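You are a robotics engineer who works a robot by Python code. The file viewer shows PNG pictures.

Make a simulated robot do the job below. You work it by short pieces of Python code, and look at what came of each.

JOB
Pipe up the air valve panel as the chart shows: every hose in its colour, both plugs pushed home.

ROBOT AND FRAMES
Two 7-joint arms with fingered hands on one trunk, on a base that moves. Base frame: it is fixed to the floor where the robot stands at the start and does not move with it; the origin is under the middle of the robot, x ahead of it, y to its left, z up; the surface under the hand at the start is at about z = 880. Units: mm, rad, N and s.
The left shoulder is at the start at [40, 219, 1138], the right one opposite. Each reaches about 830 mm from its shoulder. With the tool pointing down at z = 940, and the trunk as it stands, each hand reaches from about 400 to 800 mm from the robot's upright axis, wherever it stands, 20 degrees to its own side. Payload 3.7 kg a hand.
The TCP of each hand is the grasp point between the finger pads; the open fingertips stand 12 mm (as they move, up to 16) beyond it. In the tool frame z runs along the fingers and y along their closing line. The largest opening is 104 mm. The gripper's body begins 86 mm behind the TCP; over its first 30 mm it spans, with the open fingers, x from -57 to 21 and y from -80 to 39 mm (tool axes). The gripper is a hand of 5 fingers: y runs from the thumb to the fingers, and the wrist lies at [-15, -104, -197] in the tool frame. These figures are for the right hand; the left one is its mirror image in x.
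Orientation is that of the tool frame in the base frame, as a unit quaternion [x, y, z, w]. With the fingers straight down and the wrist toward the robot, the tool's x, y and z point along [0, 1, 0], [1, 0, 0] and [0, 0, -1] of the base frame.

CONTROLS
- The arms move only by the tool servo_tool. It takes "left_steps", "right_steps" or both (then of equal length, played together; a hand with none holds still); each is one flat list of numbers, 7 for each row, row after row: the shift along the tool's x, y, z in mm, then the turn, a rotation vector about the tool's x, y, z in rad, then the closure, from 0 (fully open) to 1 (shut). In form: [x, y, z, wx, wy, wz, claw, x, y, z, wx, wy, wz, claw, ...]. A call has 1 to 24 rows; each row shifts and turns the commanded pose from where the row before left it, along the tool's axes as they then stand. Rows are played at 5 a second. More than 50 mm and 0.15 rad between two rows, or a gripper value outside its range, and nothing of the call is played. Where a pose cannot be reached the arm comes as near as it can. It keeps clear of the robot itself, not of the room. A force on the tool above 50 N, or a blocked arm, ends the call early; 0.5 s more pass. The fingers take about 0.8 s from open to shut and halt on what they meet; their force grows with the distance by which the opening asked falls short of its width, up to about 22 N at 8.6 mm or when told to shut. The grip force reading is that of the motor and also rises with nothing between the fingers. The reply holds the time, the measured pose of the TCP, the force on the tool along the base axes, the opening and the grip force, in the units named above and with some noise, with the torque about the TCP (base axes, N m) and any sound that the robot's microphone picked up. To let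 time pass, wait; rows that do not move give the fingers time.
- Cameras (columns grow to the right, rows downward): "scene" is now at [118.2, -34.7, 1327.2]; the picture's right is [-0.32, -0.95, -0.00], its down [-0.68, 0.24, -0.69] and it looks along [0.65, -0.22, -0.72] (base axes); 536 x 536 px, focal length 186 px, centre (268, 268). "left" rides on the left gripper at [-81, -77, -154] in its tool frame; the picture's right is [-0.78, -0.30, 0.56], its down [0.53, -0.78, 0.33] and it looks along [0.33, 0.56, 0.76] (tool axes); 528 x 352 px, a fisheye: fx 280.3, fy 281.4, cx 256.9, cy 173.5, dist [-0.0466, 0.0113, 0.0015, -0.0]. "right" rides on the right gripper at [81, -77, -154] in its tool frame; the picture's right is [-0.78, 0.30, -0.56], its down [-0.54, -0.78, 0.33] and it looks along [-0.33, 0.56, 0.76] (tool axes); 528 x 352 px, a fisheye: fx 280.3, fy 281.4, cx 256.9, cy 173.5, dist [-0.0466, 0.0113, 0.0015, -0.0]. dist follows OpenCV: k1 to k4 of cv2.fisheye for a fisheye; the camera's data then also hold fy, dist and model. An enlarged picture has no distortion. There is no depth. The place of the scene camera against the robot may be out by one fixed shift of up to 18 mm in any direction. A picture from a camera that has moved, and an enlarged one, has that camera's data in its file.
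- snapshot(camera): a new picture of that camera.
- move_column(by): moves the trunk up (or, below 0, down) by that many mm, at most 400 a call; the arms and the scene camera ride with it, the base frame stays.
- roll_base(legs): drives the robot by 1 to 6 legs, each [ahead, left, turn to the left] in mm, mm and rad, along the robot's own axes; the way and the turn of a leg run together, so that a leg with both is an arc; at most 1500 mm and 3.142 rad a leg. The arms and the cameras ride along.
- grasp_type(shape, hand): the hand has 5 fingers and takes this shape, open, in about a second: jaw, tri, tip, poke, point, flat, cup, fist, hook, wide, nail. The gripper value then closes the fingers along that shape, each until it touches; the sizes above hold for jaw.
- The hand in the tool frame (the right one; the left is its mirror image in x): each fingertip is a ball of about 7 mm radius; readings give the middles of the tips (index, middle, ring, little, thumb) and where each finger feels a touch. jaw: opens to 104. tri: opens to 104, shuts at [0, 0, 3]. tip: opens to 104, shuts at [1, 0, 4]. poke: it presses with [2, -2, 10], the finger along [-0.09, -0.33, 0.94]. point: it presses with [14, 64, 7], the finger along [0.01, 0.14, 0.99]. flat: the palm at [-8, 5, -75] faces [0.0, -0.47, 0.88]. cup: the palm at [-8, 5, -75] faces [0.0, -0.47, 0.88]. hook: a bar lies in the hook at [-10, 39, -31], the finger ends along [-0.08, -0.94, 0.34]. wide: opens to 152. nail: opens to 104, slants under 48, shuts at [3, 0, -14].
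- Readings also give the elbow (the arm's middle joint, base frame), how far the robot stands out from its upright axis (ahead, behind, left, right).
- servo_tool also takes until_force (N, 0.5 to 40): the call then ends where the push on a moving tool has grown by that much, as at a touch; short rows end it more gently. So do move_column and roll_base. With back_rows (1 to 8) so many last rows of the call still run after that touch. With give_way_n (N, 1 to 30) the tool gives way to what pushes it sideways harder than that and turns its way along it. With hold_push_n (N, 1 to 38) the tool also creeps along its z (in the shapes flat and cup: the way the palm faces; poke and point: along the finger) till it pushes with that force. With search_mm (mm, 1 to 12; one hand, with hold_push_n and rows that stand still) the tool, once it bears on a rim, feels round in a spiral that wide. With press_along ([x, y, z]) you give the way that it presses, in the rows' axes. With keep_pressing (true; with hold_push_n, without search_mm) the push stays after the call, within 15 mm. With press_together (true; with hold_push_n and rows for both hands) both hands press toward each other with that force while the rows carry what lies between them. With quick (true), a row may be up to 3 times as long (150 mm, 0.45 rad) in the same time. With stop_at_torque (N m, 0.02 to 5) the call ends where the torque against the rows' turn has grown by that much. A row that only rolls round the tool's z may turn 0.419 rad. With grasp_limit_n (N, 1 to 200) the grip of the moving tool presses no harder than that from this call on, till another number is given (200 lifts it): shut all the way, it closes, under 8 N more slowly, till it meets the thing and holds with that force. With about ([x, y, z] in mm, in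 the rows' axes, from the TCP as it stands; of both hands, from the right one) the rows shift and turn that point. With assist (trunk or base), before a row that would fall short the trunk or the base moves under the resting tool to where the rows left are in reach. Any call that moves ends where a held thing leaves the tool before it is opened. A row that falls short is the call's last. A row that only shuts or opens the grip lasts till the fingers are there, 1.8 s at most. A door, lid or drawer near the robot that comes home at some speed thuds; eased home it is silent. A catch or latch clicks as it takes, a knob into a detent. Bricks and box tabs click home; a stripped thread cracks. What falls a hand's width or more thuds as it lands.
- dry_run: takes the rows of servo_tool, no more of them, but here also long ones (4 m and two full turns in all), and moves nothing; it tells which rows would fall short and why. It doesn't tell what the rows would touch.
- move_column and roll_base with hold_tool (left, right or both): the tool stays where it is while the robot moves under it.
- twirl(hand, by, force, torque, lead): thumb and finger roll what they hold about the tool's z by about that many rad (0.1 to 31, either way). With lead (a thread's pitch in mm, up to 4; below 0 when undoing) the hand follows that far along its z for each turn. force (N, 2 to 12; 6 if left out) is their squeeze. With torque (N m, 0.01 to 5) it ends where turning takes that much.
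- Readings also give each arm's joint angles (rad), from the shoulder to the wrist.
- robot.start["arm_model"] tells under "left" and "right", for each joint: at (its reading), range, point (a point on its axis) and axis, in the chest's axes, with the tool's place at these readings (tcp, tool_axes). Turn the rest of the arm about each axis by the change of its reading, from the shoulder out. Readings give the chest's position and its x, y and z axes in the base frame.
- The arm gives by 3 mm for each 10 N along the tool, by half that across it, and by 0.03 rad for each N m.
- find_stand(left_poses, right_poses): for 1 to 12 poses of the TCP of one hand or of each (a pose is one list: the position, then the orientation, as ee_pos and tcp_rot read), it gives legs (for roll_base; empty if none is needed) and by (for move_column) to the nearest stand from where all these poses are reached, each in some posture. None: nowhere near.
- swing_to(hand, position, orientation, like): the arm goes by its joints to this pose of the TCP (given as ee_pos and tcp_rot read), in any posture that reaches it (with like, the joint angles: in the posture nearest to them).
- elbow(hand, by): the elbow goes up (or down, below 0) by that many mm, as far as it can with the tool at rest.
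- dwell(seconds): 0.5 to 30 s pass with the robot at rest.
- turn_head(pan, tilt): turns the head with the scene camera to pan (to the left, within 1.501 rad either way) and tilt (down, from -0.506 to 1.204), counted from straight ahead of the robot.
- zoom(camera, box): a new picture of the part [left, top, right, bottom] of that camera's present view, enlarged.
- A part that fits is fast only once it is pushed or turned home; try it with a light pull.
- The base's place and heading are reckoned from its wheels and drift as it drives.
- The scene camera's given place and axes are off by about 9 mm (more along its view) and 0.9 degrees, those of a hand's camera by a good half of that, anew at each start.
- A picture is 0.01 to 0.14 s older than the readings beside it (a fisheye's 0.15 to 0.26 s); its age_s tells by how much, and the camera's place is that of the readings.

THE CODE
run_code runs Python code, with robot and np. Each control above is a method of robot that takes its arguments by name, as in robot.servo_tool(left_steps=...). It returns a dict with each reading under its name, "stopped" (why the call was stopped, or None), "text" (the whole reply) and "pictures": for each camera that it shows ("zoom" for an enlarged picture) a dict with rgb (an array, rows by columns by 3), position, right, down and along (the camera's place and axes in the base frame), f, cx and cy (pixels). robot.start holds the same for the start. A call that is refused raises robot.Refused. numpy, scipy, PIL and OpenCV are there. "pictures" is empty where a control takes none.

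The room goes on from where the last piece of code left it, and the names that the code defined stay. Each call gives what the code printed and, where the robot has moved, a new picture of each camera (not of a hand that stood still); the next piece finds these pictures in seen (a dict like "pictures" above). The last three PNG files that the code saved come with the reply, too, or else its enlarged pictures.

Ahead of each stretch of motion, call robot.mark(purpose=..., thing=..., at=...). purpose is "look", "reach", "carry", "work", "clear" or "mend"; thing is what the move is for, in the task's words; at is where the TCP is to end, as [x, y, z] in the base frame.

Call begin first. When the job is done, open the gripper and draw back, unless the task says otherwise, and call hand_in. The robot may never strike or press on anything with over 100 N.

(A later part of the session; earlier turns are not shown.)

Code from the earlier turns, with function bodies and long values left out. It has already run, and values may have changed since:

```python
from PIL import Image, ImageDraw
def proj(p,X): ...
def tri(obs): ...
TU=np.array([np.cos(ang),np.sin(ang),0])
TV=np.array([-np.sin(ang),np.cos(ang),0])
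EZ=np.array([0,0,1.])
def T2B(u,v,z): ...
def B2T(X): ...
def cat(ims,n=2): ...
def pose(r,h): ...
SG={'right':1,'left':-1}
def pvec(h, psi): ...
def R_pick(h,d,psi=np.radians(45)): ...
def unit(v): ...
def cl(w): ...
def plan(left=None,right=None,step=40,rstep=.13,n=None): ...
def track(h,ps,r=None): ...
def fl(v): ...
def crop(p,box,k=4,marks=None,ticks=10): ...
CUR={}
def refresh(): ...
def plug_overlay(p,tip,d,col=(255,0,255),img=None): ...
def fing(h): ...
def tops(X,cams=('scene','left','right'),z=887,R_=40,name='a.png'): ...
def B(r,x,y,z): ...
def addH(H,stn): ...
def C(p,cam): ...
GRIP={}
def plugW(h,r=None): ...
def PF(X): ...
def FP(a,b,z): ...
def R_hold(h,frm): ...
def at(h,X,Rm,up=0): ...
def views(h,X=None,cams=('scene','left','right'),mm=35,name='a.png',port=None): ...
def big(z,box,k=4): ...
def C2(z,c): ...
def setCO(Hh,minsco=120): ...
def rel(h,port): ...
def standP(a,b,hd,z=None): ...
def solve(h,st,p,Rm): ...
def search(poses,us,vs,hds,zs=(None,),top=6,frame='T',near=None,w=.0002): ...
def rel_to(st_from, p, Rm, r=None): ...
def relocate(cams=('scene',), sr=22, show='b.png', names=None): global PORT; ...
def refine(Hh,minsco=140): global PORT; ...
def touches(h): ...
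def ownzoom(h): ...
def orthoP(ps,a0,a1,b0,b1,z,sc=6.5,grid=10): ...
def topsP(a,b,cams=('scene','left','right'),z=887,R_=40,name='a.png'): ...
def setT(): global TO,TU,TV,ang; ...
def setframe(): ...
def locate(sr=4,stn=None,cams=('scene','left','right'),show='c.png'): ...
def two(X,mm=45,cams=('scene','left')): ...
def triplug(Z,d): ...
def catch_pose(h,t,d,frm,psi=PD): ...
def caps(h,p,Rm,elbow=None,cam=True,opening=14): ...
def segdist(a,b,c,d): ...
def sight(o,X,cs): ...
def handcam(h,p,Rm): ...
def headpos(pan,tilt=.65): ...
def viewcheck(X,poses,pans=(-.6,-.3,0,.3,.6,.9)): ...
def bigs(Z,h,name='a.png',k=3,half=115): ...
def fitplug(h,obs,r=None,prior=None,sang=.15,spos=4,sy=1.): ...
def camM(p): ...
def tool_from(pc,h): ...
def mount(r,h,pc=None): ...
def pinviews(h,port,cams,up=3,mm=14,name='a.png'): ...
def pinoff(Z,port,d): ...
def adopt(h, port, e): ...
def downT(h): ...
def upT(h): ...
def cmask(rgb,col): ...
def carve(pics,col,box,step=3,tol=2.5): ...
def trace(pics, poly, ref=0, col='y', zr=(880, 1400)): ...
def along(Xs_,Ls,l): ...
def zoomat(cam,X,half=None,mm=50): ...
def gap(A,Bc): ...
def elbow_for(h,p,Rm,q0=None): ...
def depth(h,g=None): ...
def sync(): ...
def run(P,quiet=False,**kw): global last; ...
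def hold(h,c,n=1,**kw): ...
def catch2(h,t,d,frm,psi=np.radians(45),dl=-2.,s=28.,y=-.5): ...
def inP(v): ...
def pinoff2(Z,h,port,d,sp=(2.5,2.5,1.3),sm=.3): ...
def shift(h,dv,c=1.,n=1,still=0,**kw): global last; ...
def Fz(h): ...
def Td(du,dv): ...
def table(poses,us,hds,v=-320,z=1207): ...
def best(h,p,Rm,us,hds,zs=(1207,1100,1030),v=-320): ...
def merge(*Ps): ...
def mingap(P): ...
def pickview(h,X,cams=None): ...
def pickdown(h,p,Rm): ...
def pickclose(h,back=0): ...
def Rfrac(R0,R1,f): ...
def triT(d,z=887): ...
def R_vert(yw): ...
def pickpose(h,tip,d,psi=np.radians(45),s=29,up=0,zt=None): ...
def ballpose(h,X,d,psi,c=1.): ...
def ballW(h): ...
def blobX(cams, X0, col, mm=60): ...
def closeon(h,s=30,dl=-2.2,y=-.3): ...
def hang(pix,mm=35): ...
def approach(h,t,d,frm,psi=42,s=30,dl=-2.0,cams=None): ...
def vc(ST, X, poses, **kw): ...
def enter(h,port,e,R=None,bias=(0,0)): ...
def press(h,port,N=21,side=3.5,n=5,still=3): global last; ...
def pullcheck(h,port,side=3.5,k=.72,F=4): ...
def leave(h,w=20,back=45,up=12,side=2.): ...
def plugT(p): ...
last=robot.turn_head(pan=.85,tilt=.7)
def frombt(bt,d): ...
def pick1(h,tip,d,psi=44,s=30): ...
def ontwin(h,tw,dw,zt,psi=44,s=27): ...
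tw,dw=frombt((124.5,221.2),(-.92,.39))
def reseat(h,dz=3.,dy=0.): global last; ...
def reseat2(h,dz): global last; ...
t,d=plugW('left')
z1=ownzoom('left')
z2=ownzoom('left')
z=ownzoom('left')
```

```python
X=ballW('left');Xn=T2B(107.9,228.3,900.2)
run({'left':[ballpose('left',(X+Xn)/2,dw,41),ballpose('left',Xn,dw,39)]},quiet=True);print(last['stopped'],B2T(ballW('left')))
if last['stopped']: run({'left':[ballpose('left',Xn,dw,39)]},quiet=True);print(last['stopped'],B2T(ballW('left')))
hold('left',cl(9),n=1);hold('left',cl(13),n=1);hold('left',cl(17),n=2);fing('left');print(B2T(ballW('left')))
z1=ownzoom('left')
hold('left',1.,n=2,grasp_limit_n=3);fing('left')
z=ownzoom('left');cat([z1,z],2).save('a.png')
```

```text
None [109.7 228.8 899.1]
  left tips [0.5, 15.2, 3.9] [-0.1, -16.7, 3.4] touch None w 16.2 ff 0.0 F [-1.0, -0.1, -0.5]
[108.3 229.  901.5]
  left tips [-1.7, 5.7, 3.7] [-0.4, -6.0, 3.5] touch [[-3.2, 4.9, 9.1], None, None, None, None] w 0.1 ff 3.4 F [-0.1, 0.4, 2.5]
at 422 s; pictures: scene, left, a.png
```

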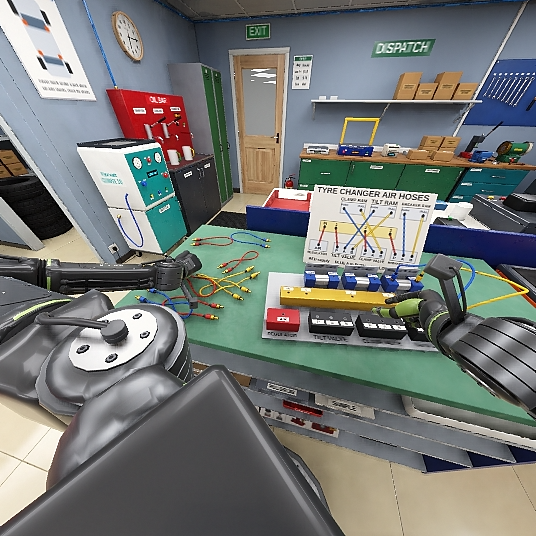

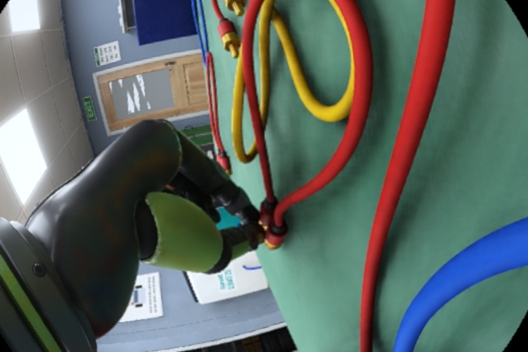

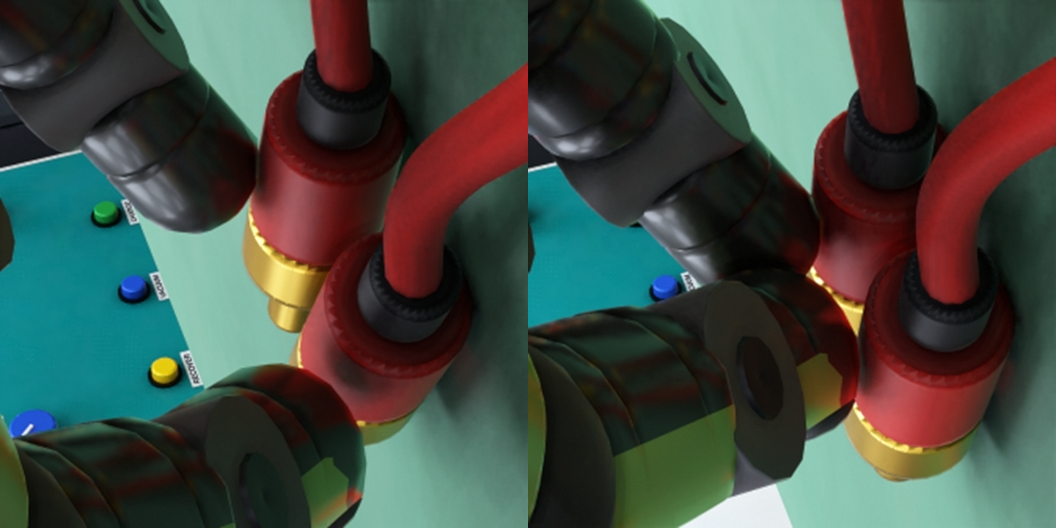

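```python
X=ballW('left')
run({'left':[ballpose('left',X+6*EZ,dw,43,cl(20)),ballpose('left',X+14*EZ-3*TV,dw,50,cl(24)),ballpose('left',X+20*EZ-6*TV,dw,57,cl(24)),ballpose('left',X+22*EZ-8*TV,dw,62,cl(24))]},grasp_limit_n=200)
pickview('left',T2B(105,222,887))
```

```text
left err [-2.1  2.2 -0.8] rot 0.009
index [112.8 240.3 921.9] thumb [ 99.3 205.1 922.7]
at 423 s; pictures: scene, left, a.png
```

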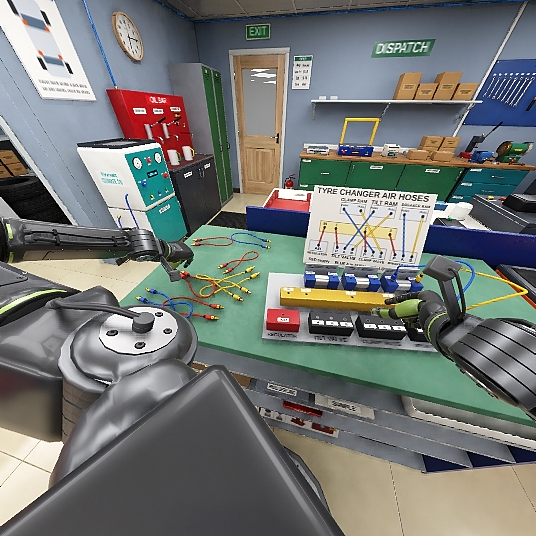

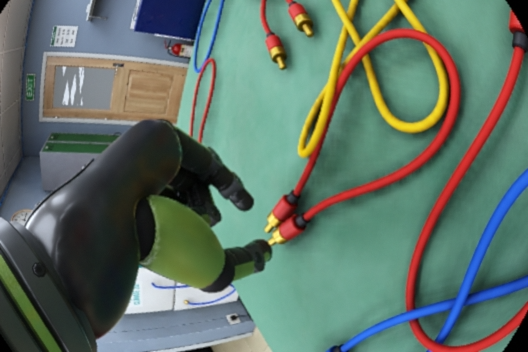

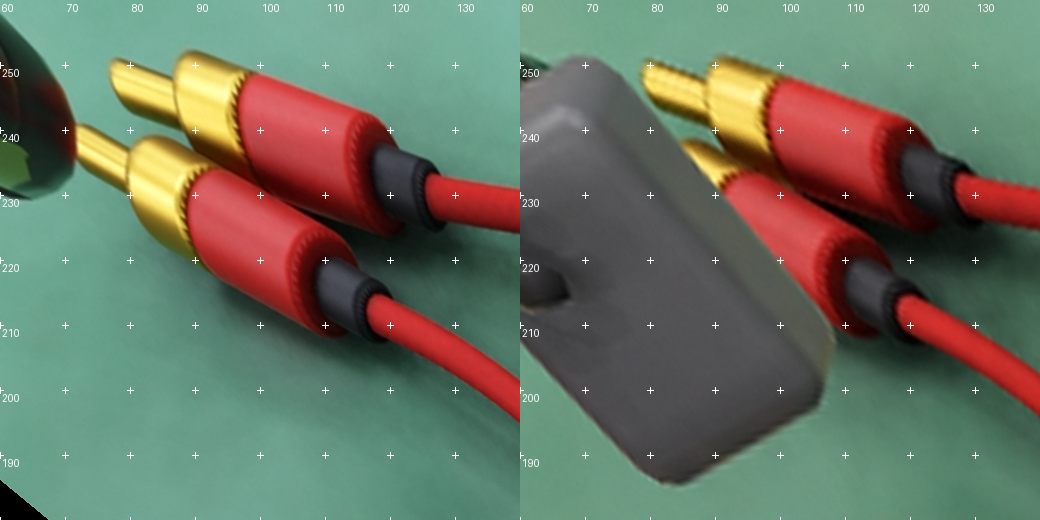

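```python
dn=Td(-.87,.49);yv=Td(.49,.87);Xa=T2B(104.7,219.4,0)
def bp(yoff,z,psi=62,w=22): return ballpose('left',Xa+yoff*yv+z*EZ,dn,psi,cl(w))
run({'left':[bp(-6,912),bp(-9,904)]},quiet=True)
run({'left':[bp(-9,900),bp(-8,897),bp(-6.5,894),bp(-4.5,891),bp(-2.5,889),bp(-1,887.5)]},until_force=6);fing('left');print(B2T(ballW('left')))
pickview('left',T2B(105,222,887))
```

```text
left err [ 0.3 -1.7  1.2] rot 0.006
  left tips [-0.2, 17.8, 3.9] [-0.2, -19.3, 3.6] touch [[-1.5, 21.5, 9.8], None, None, None, None] w 19.7 ff 0.0 F [-0.2, -0.2, 0.7]
[104.7 216.9 888.7]
index [113.1 232.6 888.8] thumb [ 95.1 200.2 889.2]
at 427 s; pictures: scene, left, a.png
```

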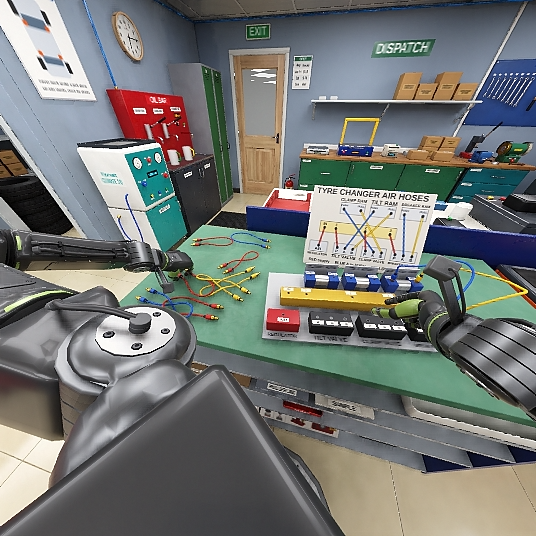

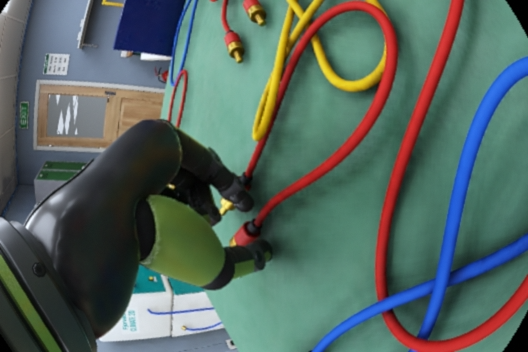

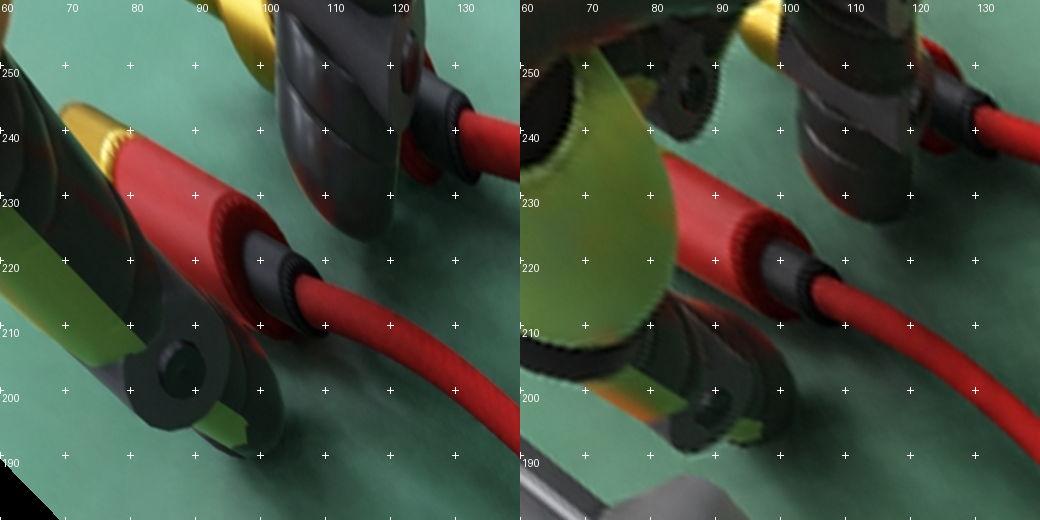

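```python
dn=Td(-.84,.54);Xa=T2B(92.2,224.5,0);yv=Td(.54,.84)
run({'left':[bp(-1,890,58),bp(-.5,889.5,54),bp(0,889,52)]},quiet=True)
run({'left':[bp(0,z,52) for z in(888,886.5,885)]},until_force=2,quiet=True);zt=ballW('left')[2];print(B2T(ballW('left')))
hold('left',1.,n=2,grasp_limit_n=3.5);fing('left')
shift('left',21*EZ,n=3);fing('left')
tops(T2B(105,240,887),cams=('left','scene'),R_=40)
```

```text
>> ["stopped in row 3 (left hand): the force on the tool changed by as much as was asked; the commanded pose now lies on the row's line, as far along as the tool got"]
[ 92.1 224.8 888.4]
  left tips [-1.5, 9.8, 4.0] [-0.4, -13.8, 4.0] touch [[-2.2, 7.4, 6.7], None, None, None, [0.2, -7.9, 3.4]] w 8.2 ff 2.6 F [-0.5, 1.1, 2.0]
  left tips [-1.5, 9.8, 4.0] [-0.4, -14.6, 3.6] touch [[-0.7, 5.9, 4.4], None, None, None, [-0.2, -9.3, 3.6]] w 8.7 ff 3.1 F [0.2, -0.5, 0.3]
at 432 s; pictures: scene, left, a.png
```

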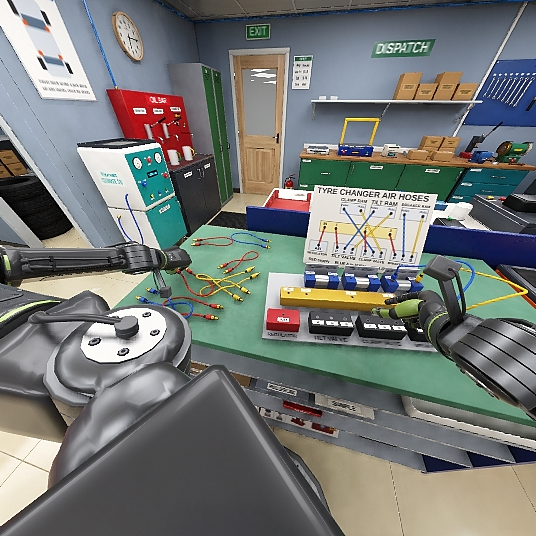

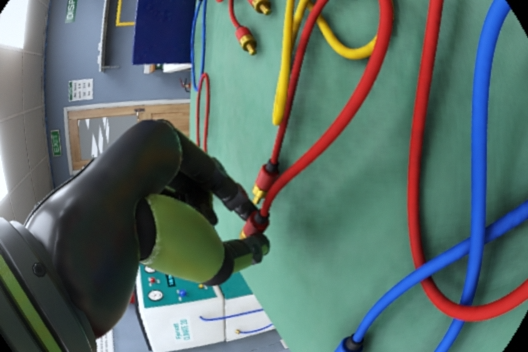

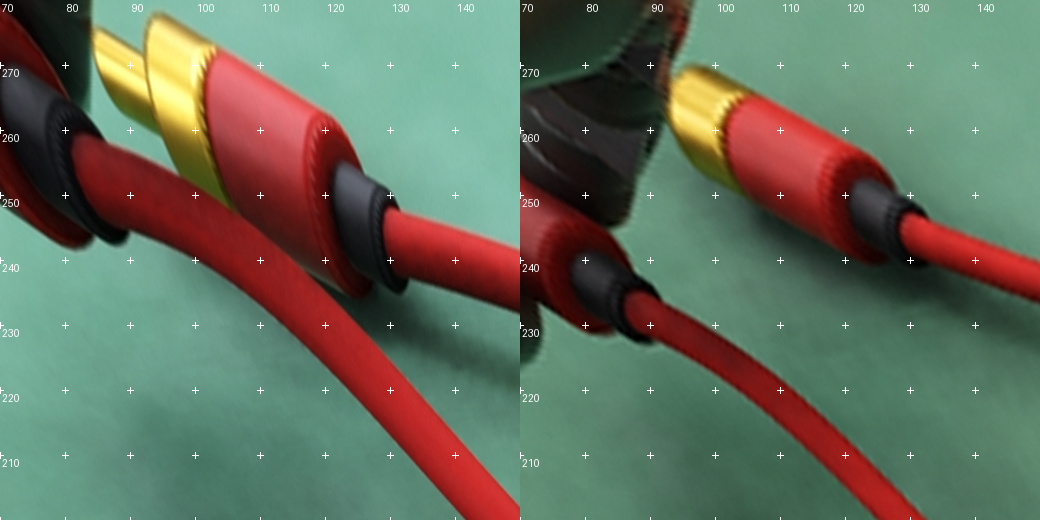

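```python
tw,dw=frombt((130,243.7),(-.89,.46))
X=tw-26*dw;X[2]=zt;X=X+1.6*R_pick('left',dw)[:,1]
robot.mark(purpose='work',thing='seat the red plug deeper in the pinch',at=fl(X+14*EZ))
X0=ballW('left')
run({'left':[ballpose('left',(X0+X+21*EZ)/2,unit(dn+dw),52),ballpose('left',X+19*EZ,dw,51)]})
run({'left':[ballpose('left',X+z*EZ,dw,ps) for z,ps in((17,49),(15.5,47),(14,45),(12.5,44),(11,44),(9.5,44))]},until_force=1.5,quiet=True);print(B2T(ballW('left')),zt);fing('left')
def depthview(h,name='a.png'):
    z=ownzoom(h);p,Rm=pose(last,h);pt=pvec(h,np.radians(44));n=unit(np.cross([0,1.,0],pt));n*=np.sign(n[2]);ft=last[h+'_fingertips']
    t=np.array([.6*SG[h],(ft[0][1]+ft[4][1])/2,3.8])+30*pt-2*n;GRIP[h]=(t,pt)
    im=plug_overlay(C(z,h),p+Rm@t,Rm@pt,col=(0,255,255));zz=dict(z);zz['rgb']=(255*(np.array(im)/255.)**.7).astype(np.uint8)
    crop(zz,(80,100,440,460),2,ticks=10).save(name);return z
z=depthview('left')
```

```text
left err [-0.6  0.8 -0.8] rot 0.003
  >> ["stopped in row 6 (left hand): the force on the tool changed by as much as was asked; the commanded pose now lies on the row's line, as far along as the tool got"]
[110.8 253.5 903.4] 888.4300933537853
  left tips [-1.1, 10.9, 4.4] [-0.4, -14.6, 3.6] touch [[-1.0, 4.3, 4.3], None, None, None, [-0.6, -9.2, 3.2]] w 7.3 ff 3.3 F [-1.0, -1.1, 1.3]
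at 434 s; pictures: scene, left, a.png
```

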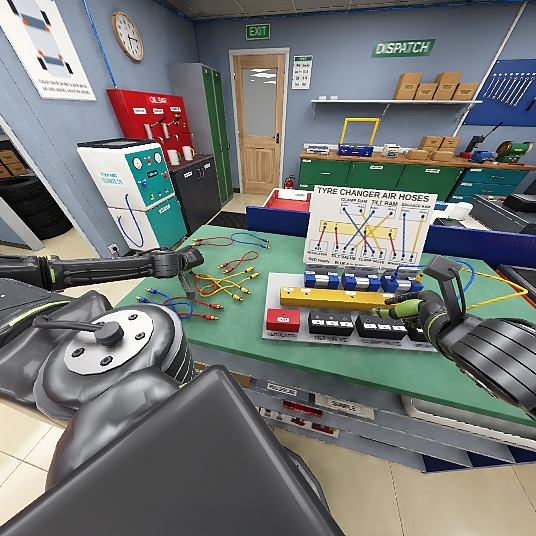

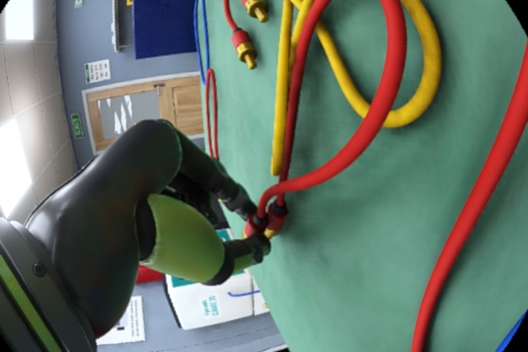

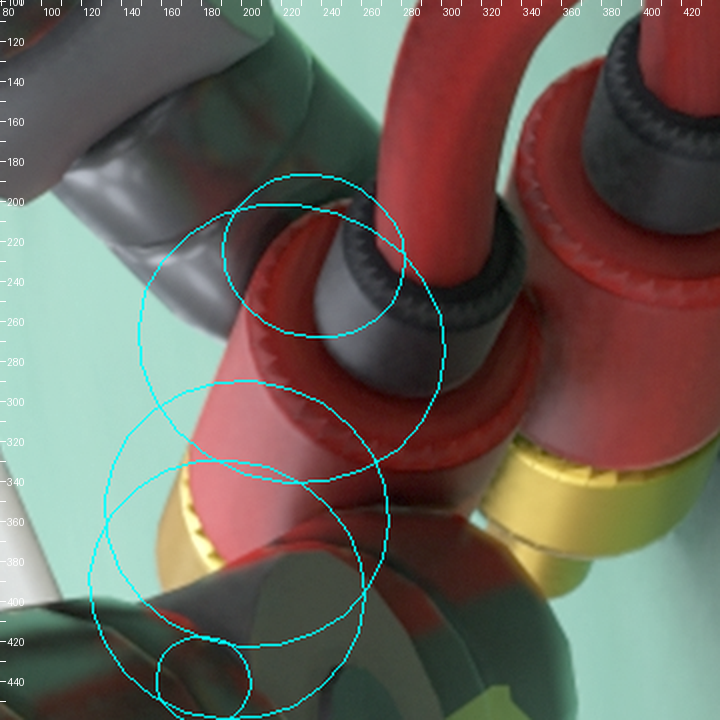

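```python
shift('left',-4.5*EZ,n=3,still=1);print(B2T(ballW('left')));fing('left');z=depthview('left')
```

```text
[112.  253.  899.6]
  left tips [-1.1, 10.9, 4.4] [0.9, -14.9, 3.3] touch [[-0.7, 4.4, 4.9], None, None, None, [-0.1, -8.8, 2.8]] w 7.2 ff 2.9 F [-1.1, -0.4, 4.8]
at 435 s; pictures: scene, left, a.png
```

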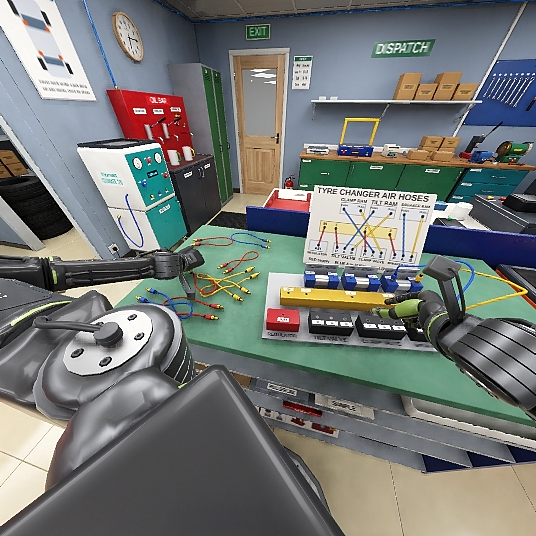

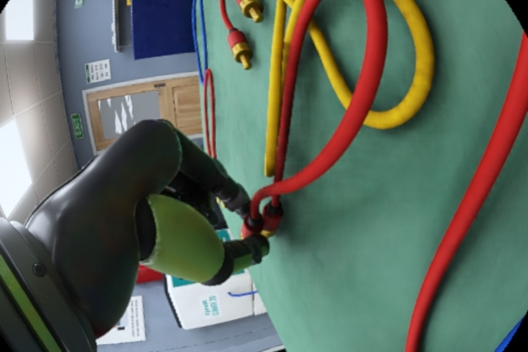

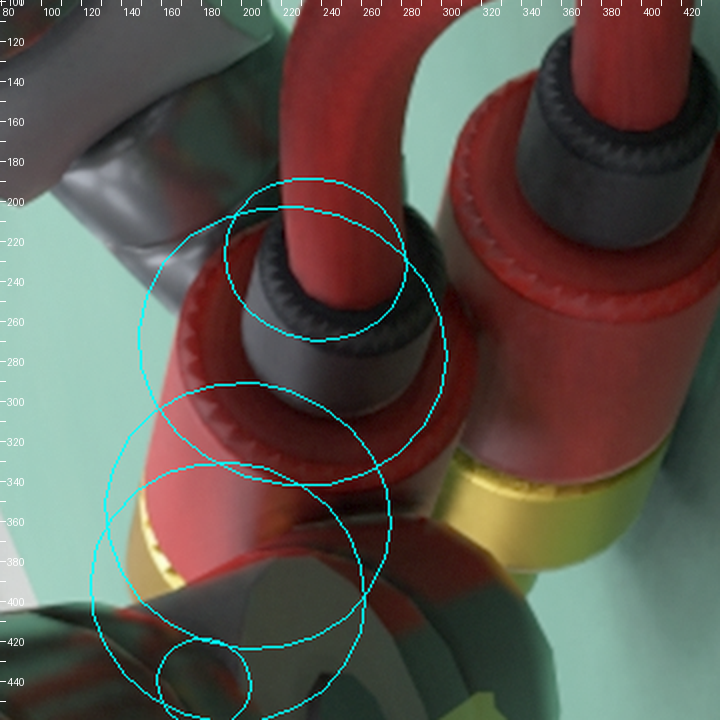

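```python
shift('left',-1.6*EZ,n=2,still=1);print(B2T(ballW('left')));fing('left');z=depthview('left')
```

```text
[111.3 253.2 895.6]
  left tips [-0.8, 8.9, 4.1] [-0.6, -13.3, 2.7] touch [[-1.0, 4.9, 4.2], None, None, None, [-0.4, -7.5, 2.0]] w 5.9 ff 2.8 F [-0.4, 0.9, 1.1]
at 436 s; pictures: scene, a.png
```

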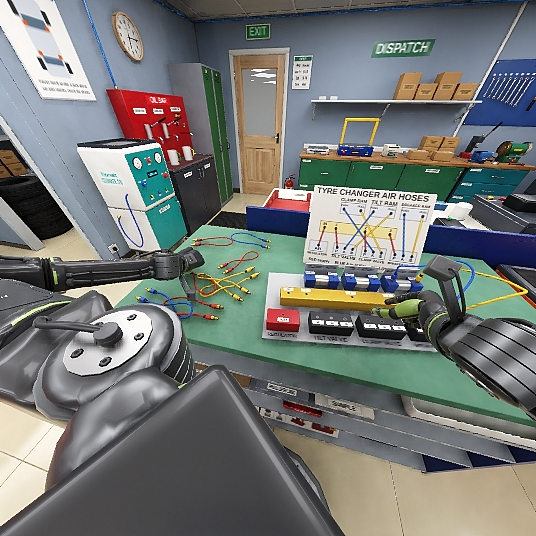

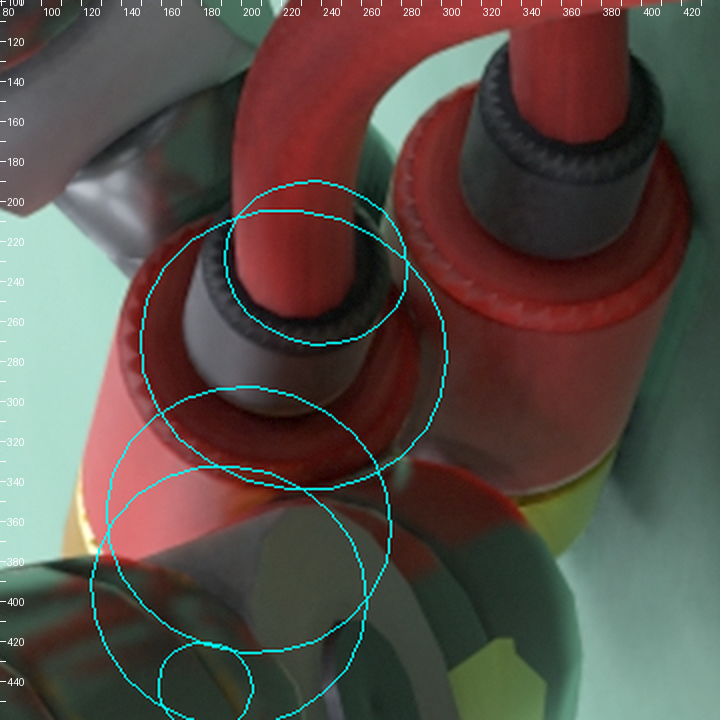

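```python
X=ballW('left')
run({'left':[ballpose('left',X,dw,44,cl(14.5)),ballpose('left',X+1.5*EZ,dw,42,cl(14.5)),ballpose('left',X+3*EZ,dw,40,cl(14.5)),ballpose('left',X+3*EZ,dw,40,cl(14.5))]},grasp_limit_n=6)
print(B2T(ballW('left')));fing('left');z=depthview('left')
```

```text
left err [ 1.8  0.3 -0.3] rot 0.001
[113.  253.7 898.3]
  left tips [-1.0, 14.9, 4.0] [0.6, -16.1, 2.3] touch None w 14.2 ff 0.1 F [-0.1, 0.1, -0.7]
at 438 s; pictures: scene, left, a.png
```

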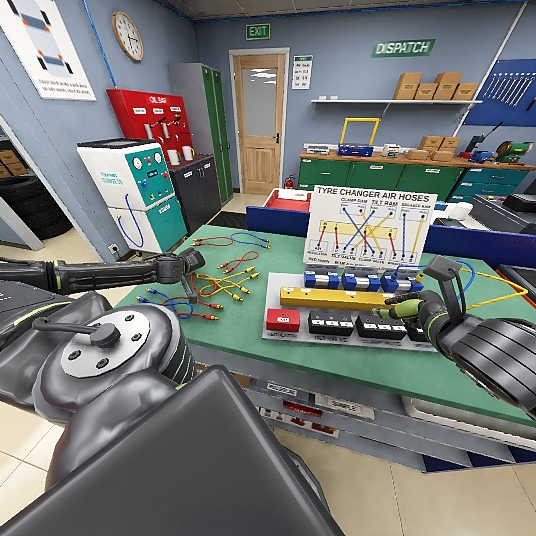

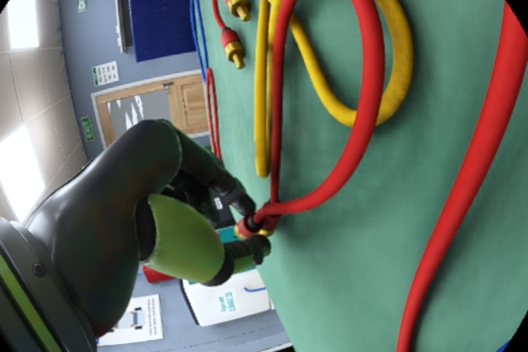

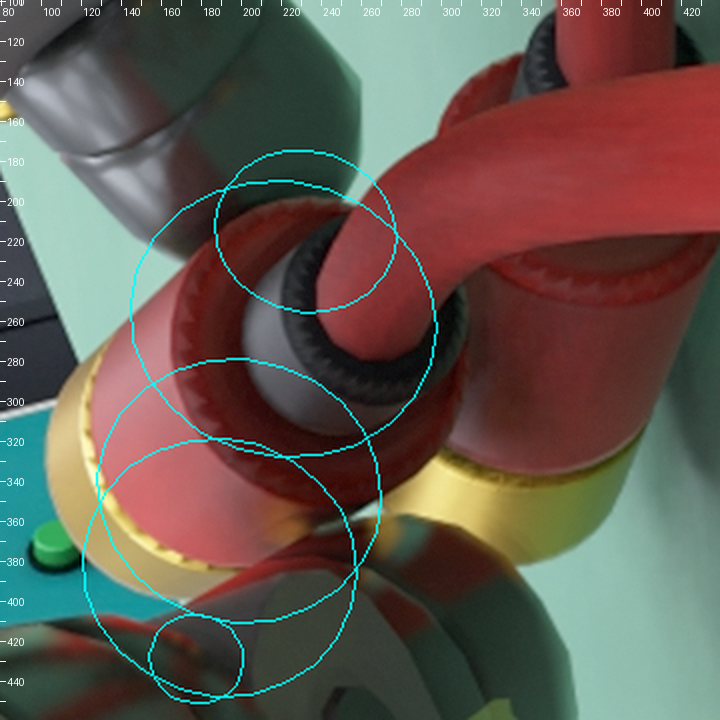

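```python
fitplug('left',[(z,'left',47,(267,255)),(z,'left',39,(238,276)),(z,'left',21,(186,319))],sang=.4,sy=1.5);depth('left')
t,d=plugW('left');print(B2T(t),B2T(t-39*d),np.degrees(np.arcsin(d[2])),np.degrees(np.arctan2(d@TV,d@TU)),np.degrees(np.arctan2(dw@TV,dw@TU)))
plug_overlay(C(z,'left'),t,d).save('a.png')
```

```text
left tip [22.6  7.2 20.9] centre [ 0.5 -0.5  2.2] y0 -0.6 psi 49.7 side 14.7 res/sigma [-0.1 -0.1  0.1  0.   0.   0.1]
   left depth offset -1.9 (+ is outward), grip 29.7 from tip, y -0.4
[ 91.4 272.9 905.1] [119.9 247.1 898.8] 9.3357428886695 137.8011742934293 152.66764050783232
at 438 s; pictures: a.png
```

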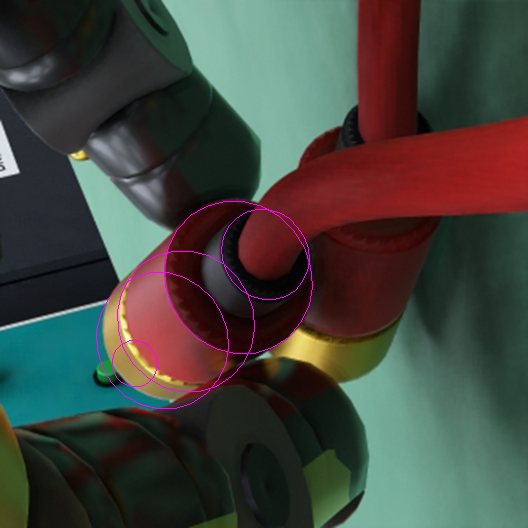

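```python
X=ballW('left');d2=Td(np.cos(np.radians(143)),np.sin(np.radians(143)))
run({'left':[ballpose('left',X,unit(d2+dw),40,cl(14.5)),ballpose('left',X,d2,40,cl(14.5))]},quiet=True);print(B2T(ballW('left')))
hold('left',1.,n=2,grasp_limit_n=6);shift('left',9*EZ,n=2);fing('left');z=depthview('left')
```

```text
[112.7 253.9 898.4]
  left tips [-1.5, 11.5, 4.1] [-0.4, -12.1, 3.4] touch [[-0.3, 6.1, 3.5], None, None, None, [0.2, -6.6, 2.2]] w 7.5 ff 5.9 F [-0.8, 0.7, 0.2]
at 441 s; pictures: scene, left, a.png
```

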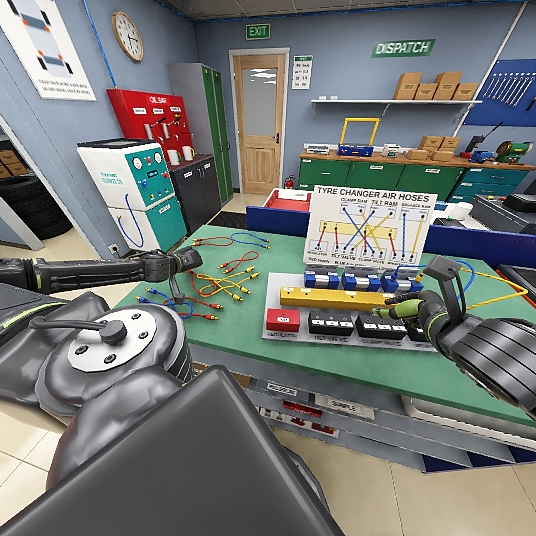

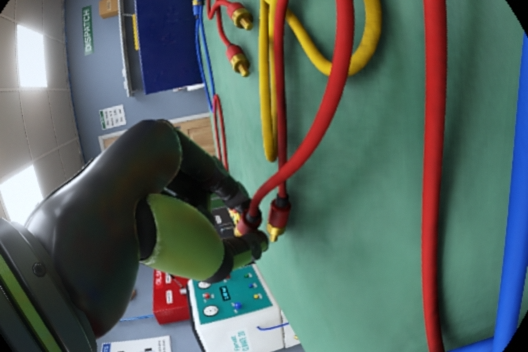

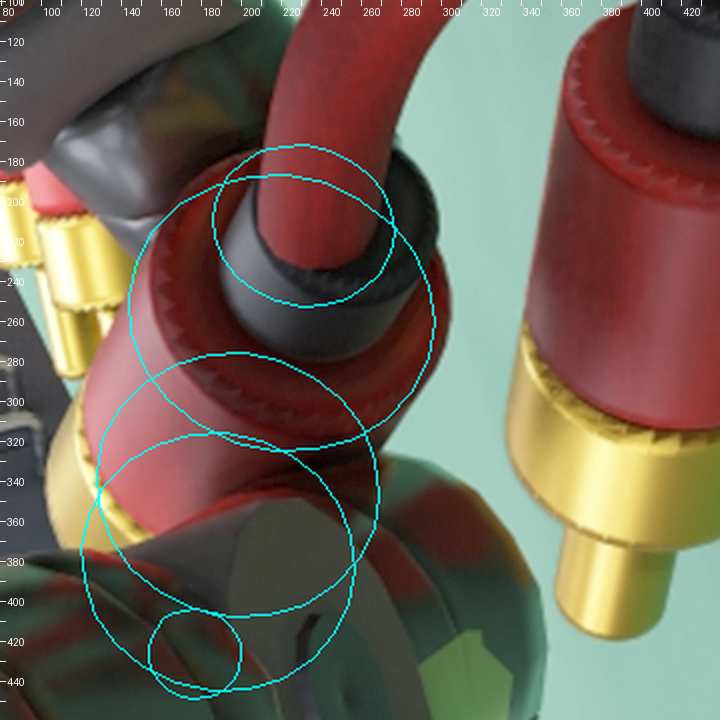

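```python
hold('left',1.,n=2,grasp_limit_n=200);fing('left');z=depthview('left')
```

```text
left tips [-0.5, 9.4, 4.2] [-0.3, -11.6, 2.7] touch [[-0.4, 5.8, 3.8], None, None, None, [-0.4, -5.7, 2.0]] w 5.0 ff 22.0 F [0.0, -0.3, 0.1]
at 442 s; pictures: scene, a.png
```

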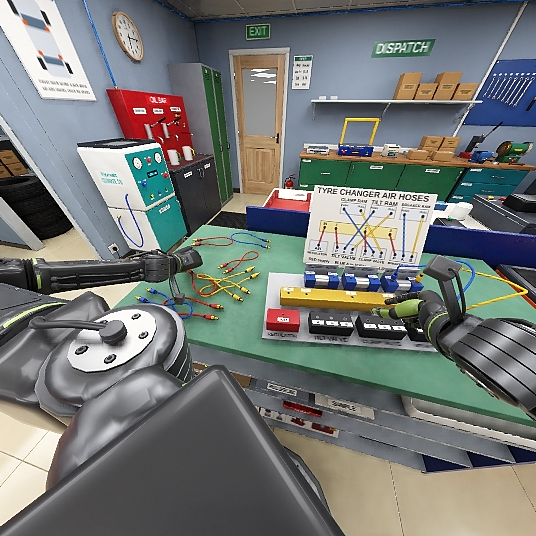

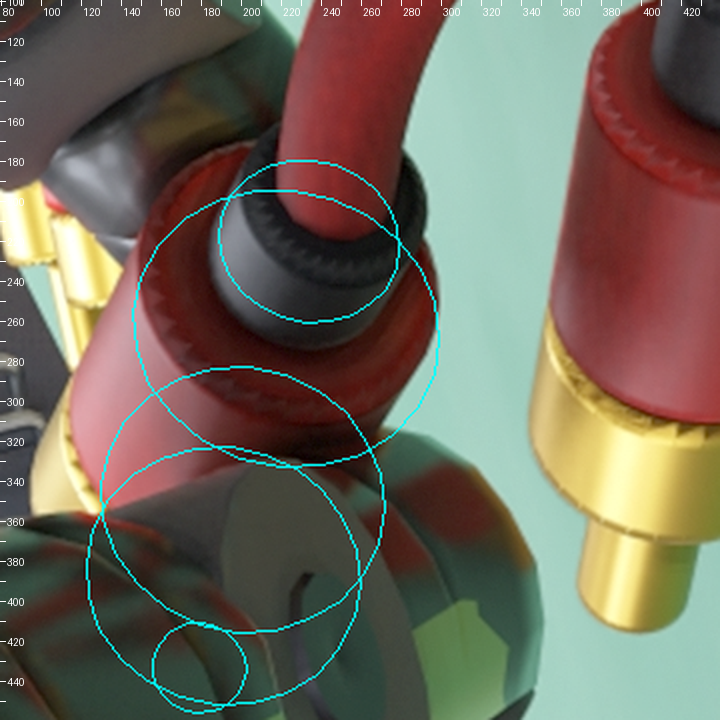

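```python
fitplug('left',[(z,'left',47,(245,203)),(z,'left',39,(224,240)),(z,'left',21,(182,308))],sang=.3);depth('left')
p0,R0=pose(last,'left');Rhi=R_hold('left',-105)
W=[(p0+80*EZ+25*TU-10*TV,Rfrac(R0,Rhi,.1),1.),(T2B(215,225,1110),Rfrac(R0,Rhi,.35),1.),(T2B(320,215,1200),Rfrac(R0,Rhi,.6),1.),(T2B(490,225,1230),Rfrac(R0,Rhi,.78),1.),(T2B(512,228,1232),Rfrac(R0,Rhi,.8),1.),(T2B(520,230,1232),Rfrac(R0,Rhi,.8),1.)]
P=plan(left=W,step=30,rstep=.1);print(len(P['left']));track('left',P['left']);mingap(P)
robot.mark(purpose='carry',thing='red hose, so that its free plug hangs for the right hand',at=fl(W[-1][0]))
run(P);last=robot.turn_head(pan=.35,tilt=.65);last=robot.dwell(seconds=1.5);sync();fing('left')
z=zoomat('scene',T2B(450,210,1050),mm=300);Image.fromarray(z['rgb']).resize((700,700)).save('b.png')
```

```text
left tip [20.9  3.3 18.8] centre [-1.3  0.1 -1.2] y0 -0.5 psi 48.0 side 6.3 res/sigma [-0.   0.1  0.1  0.1  0.2  0.5]
   left depth offset -3.2 (+ is outward), grip 26.2 from tip, y 0.5
21
  track left end [ 0.04  1.99  0.45  1.9   1.88 -1.12  1.12] min margin 0.11 maxerr 0.0
  min hand gap 232 at row 20
   left err [ 0.4 -0.6 -2.8] rot 0.007
  left tips [-2.1, 2.9, 2.9] [0.9, -6.0, 1.8] touch None w 2.2 ff 10.0 F [0.0, 0.5, -0.6]
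at 454 s; pictures: scene, left, b.png
```

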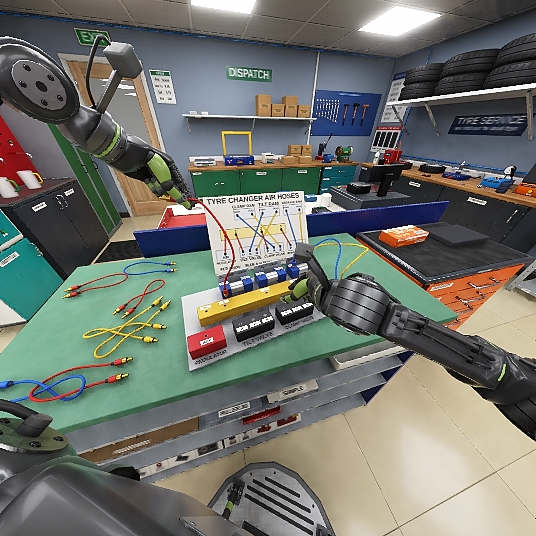

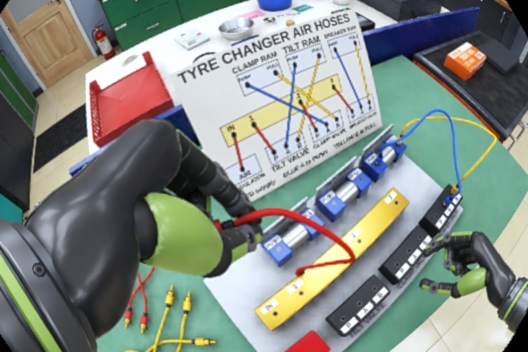

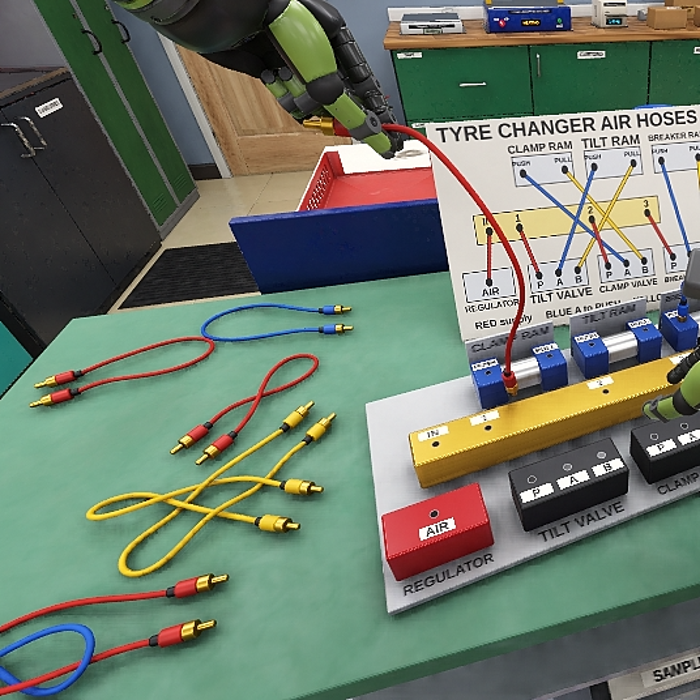

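```python
def hang(pix,cams=None,mm=35):
    refresh();X,e=tri([(C(CUR[c],c),*uv) for c,uv in pix.items()]);print(PF(X),e);Z={}
    for c in cams or('scene','left','right'):
        u,v=proj(C(CUR[c],c),X);hh,ww=CUR[c]['rgb'].shape[:2]
        if 0<u<ww and 0<v<hh: Z[c]=zoomat(c,X,mm=mm)
    print(list(Z));cat([crop(Z[c],(0,0,520,520),1,ticks=25) for c in Z],len(Z)).save('a.png');return Z
Z=hang({'left':(301,271),'scene':(227,293)})
```

```text
[ 86.9 107.3 954.5] [1.6, 1.6]
['scene', 'left', 'right']
at 460 s; pictures: a.png
```

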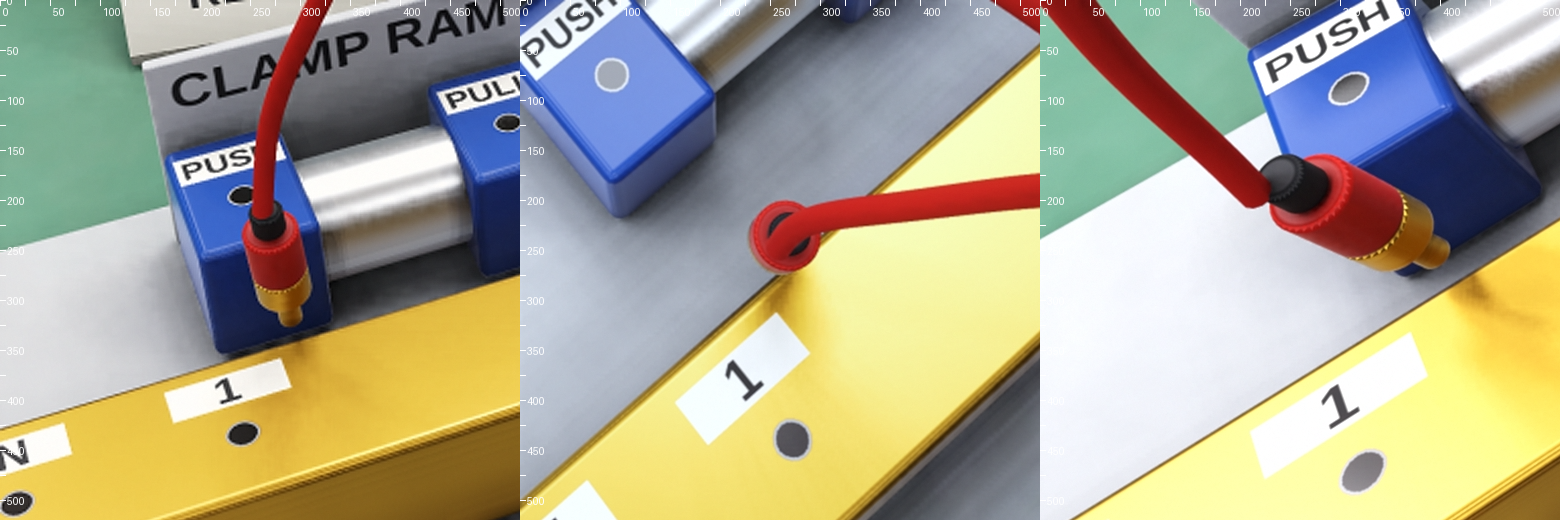

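```python
t_,d_=triplug(Z,{'scene':((291,319),(266,211)),'right':((396,255),(241,178))})
Z=approach('right',t_,d_,35,psi=40,dl=-1.8)
```

```text
tip [ 91.4 120.7 925.4] dir [ 0.06  0.18 -0.98] len 48.3 [0.5, 0.5] [0.5, 0.5]
  track right end [ 0.94 -0.27 -1.31  1.43 -0.06 -1.24  1.98] min margin 0.13 maxerr 0.0
  min hand gap 117 at row 9
   right err [-1.6  0.1  2.4] rot 0.005
  right tips [0.4, 22.6, 4.4] [-0.5, -24.1, 2.8] touch None w 32.0 ff 0.0 F [0.3, -0.3, -0.6]
views ['scene', 'left', 'right']
at 465 s; pictures: scene, right, a.png
```

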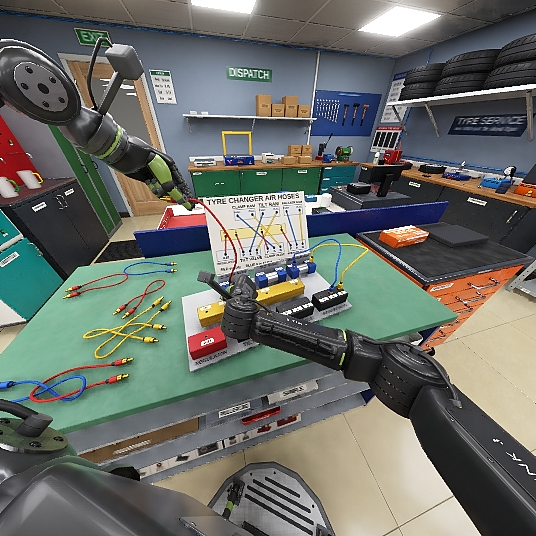

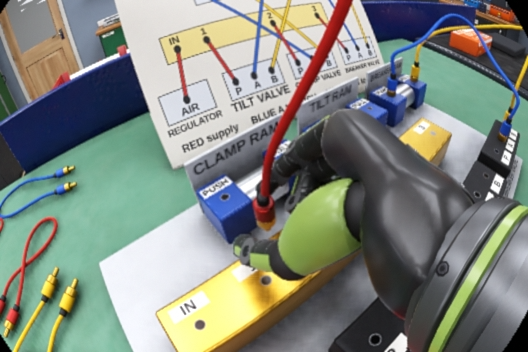

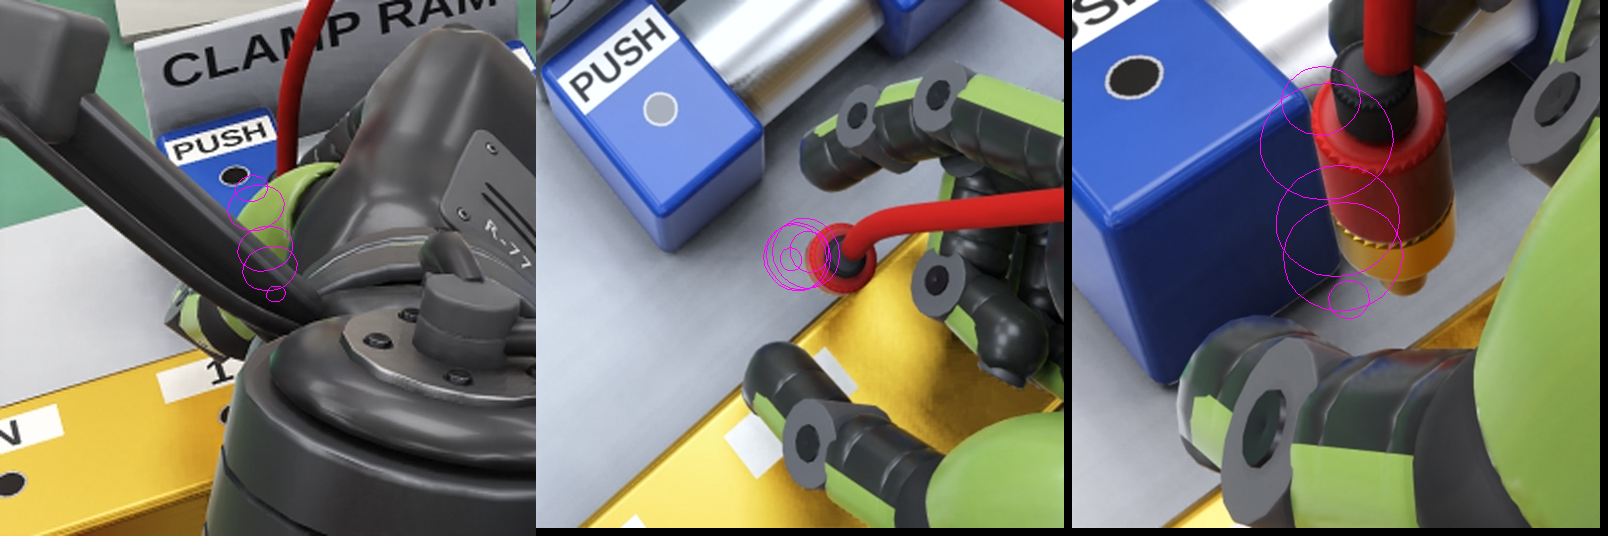

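```python
last=robot.dwell(seconds=1.);sync()
Za=views('right',cams=('left','right'),mm=30,name='b.png')
last=robot.dwell(seconds=.5);sync()
Z=views('right',cams=('left','right'),mm=30)
```

```text
views ['left', 'right']
views ['left', 'right']
at 466 s; pictures: scene, b.png, a.png
```

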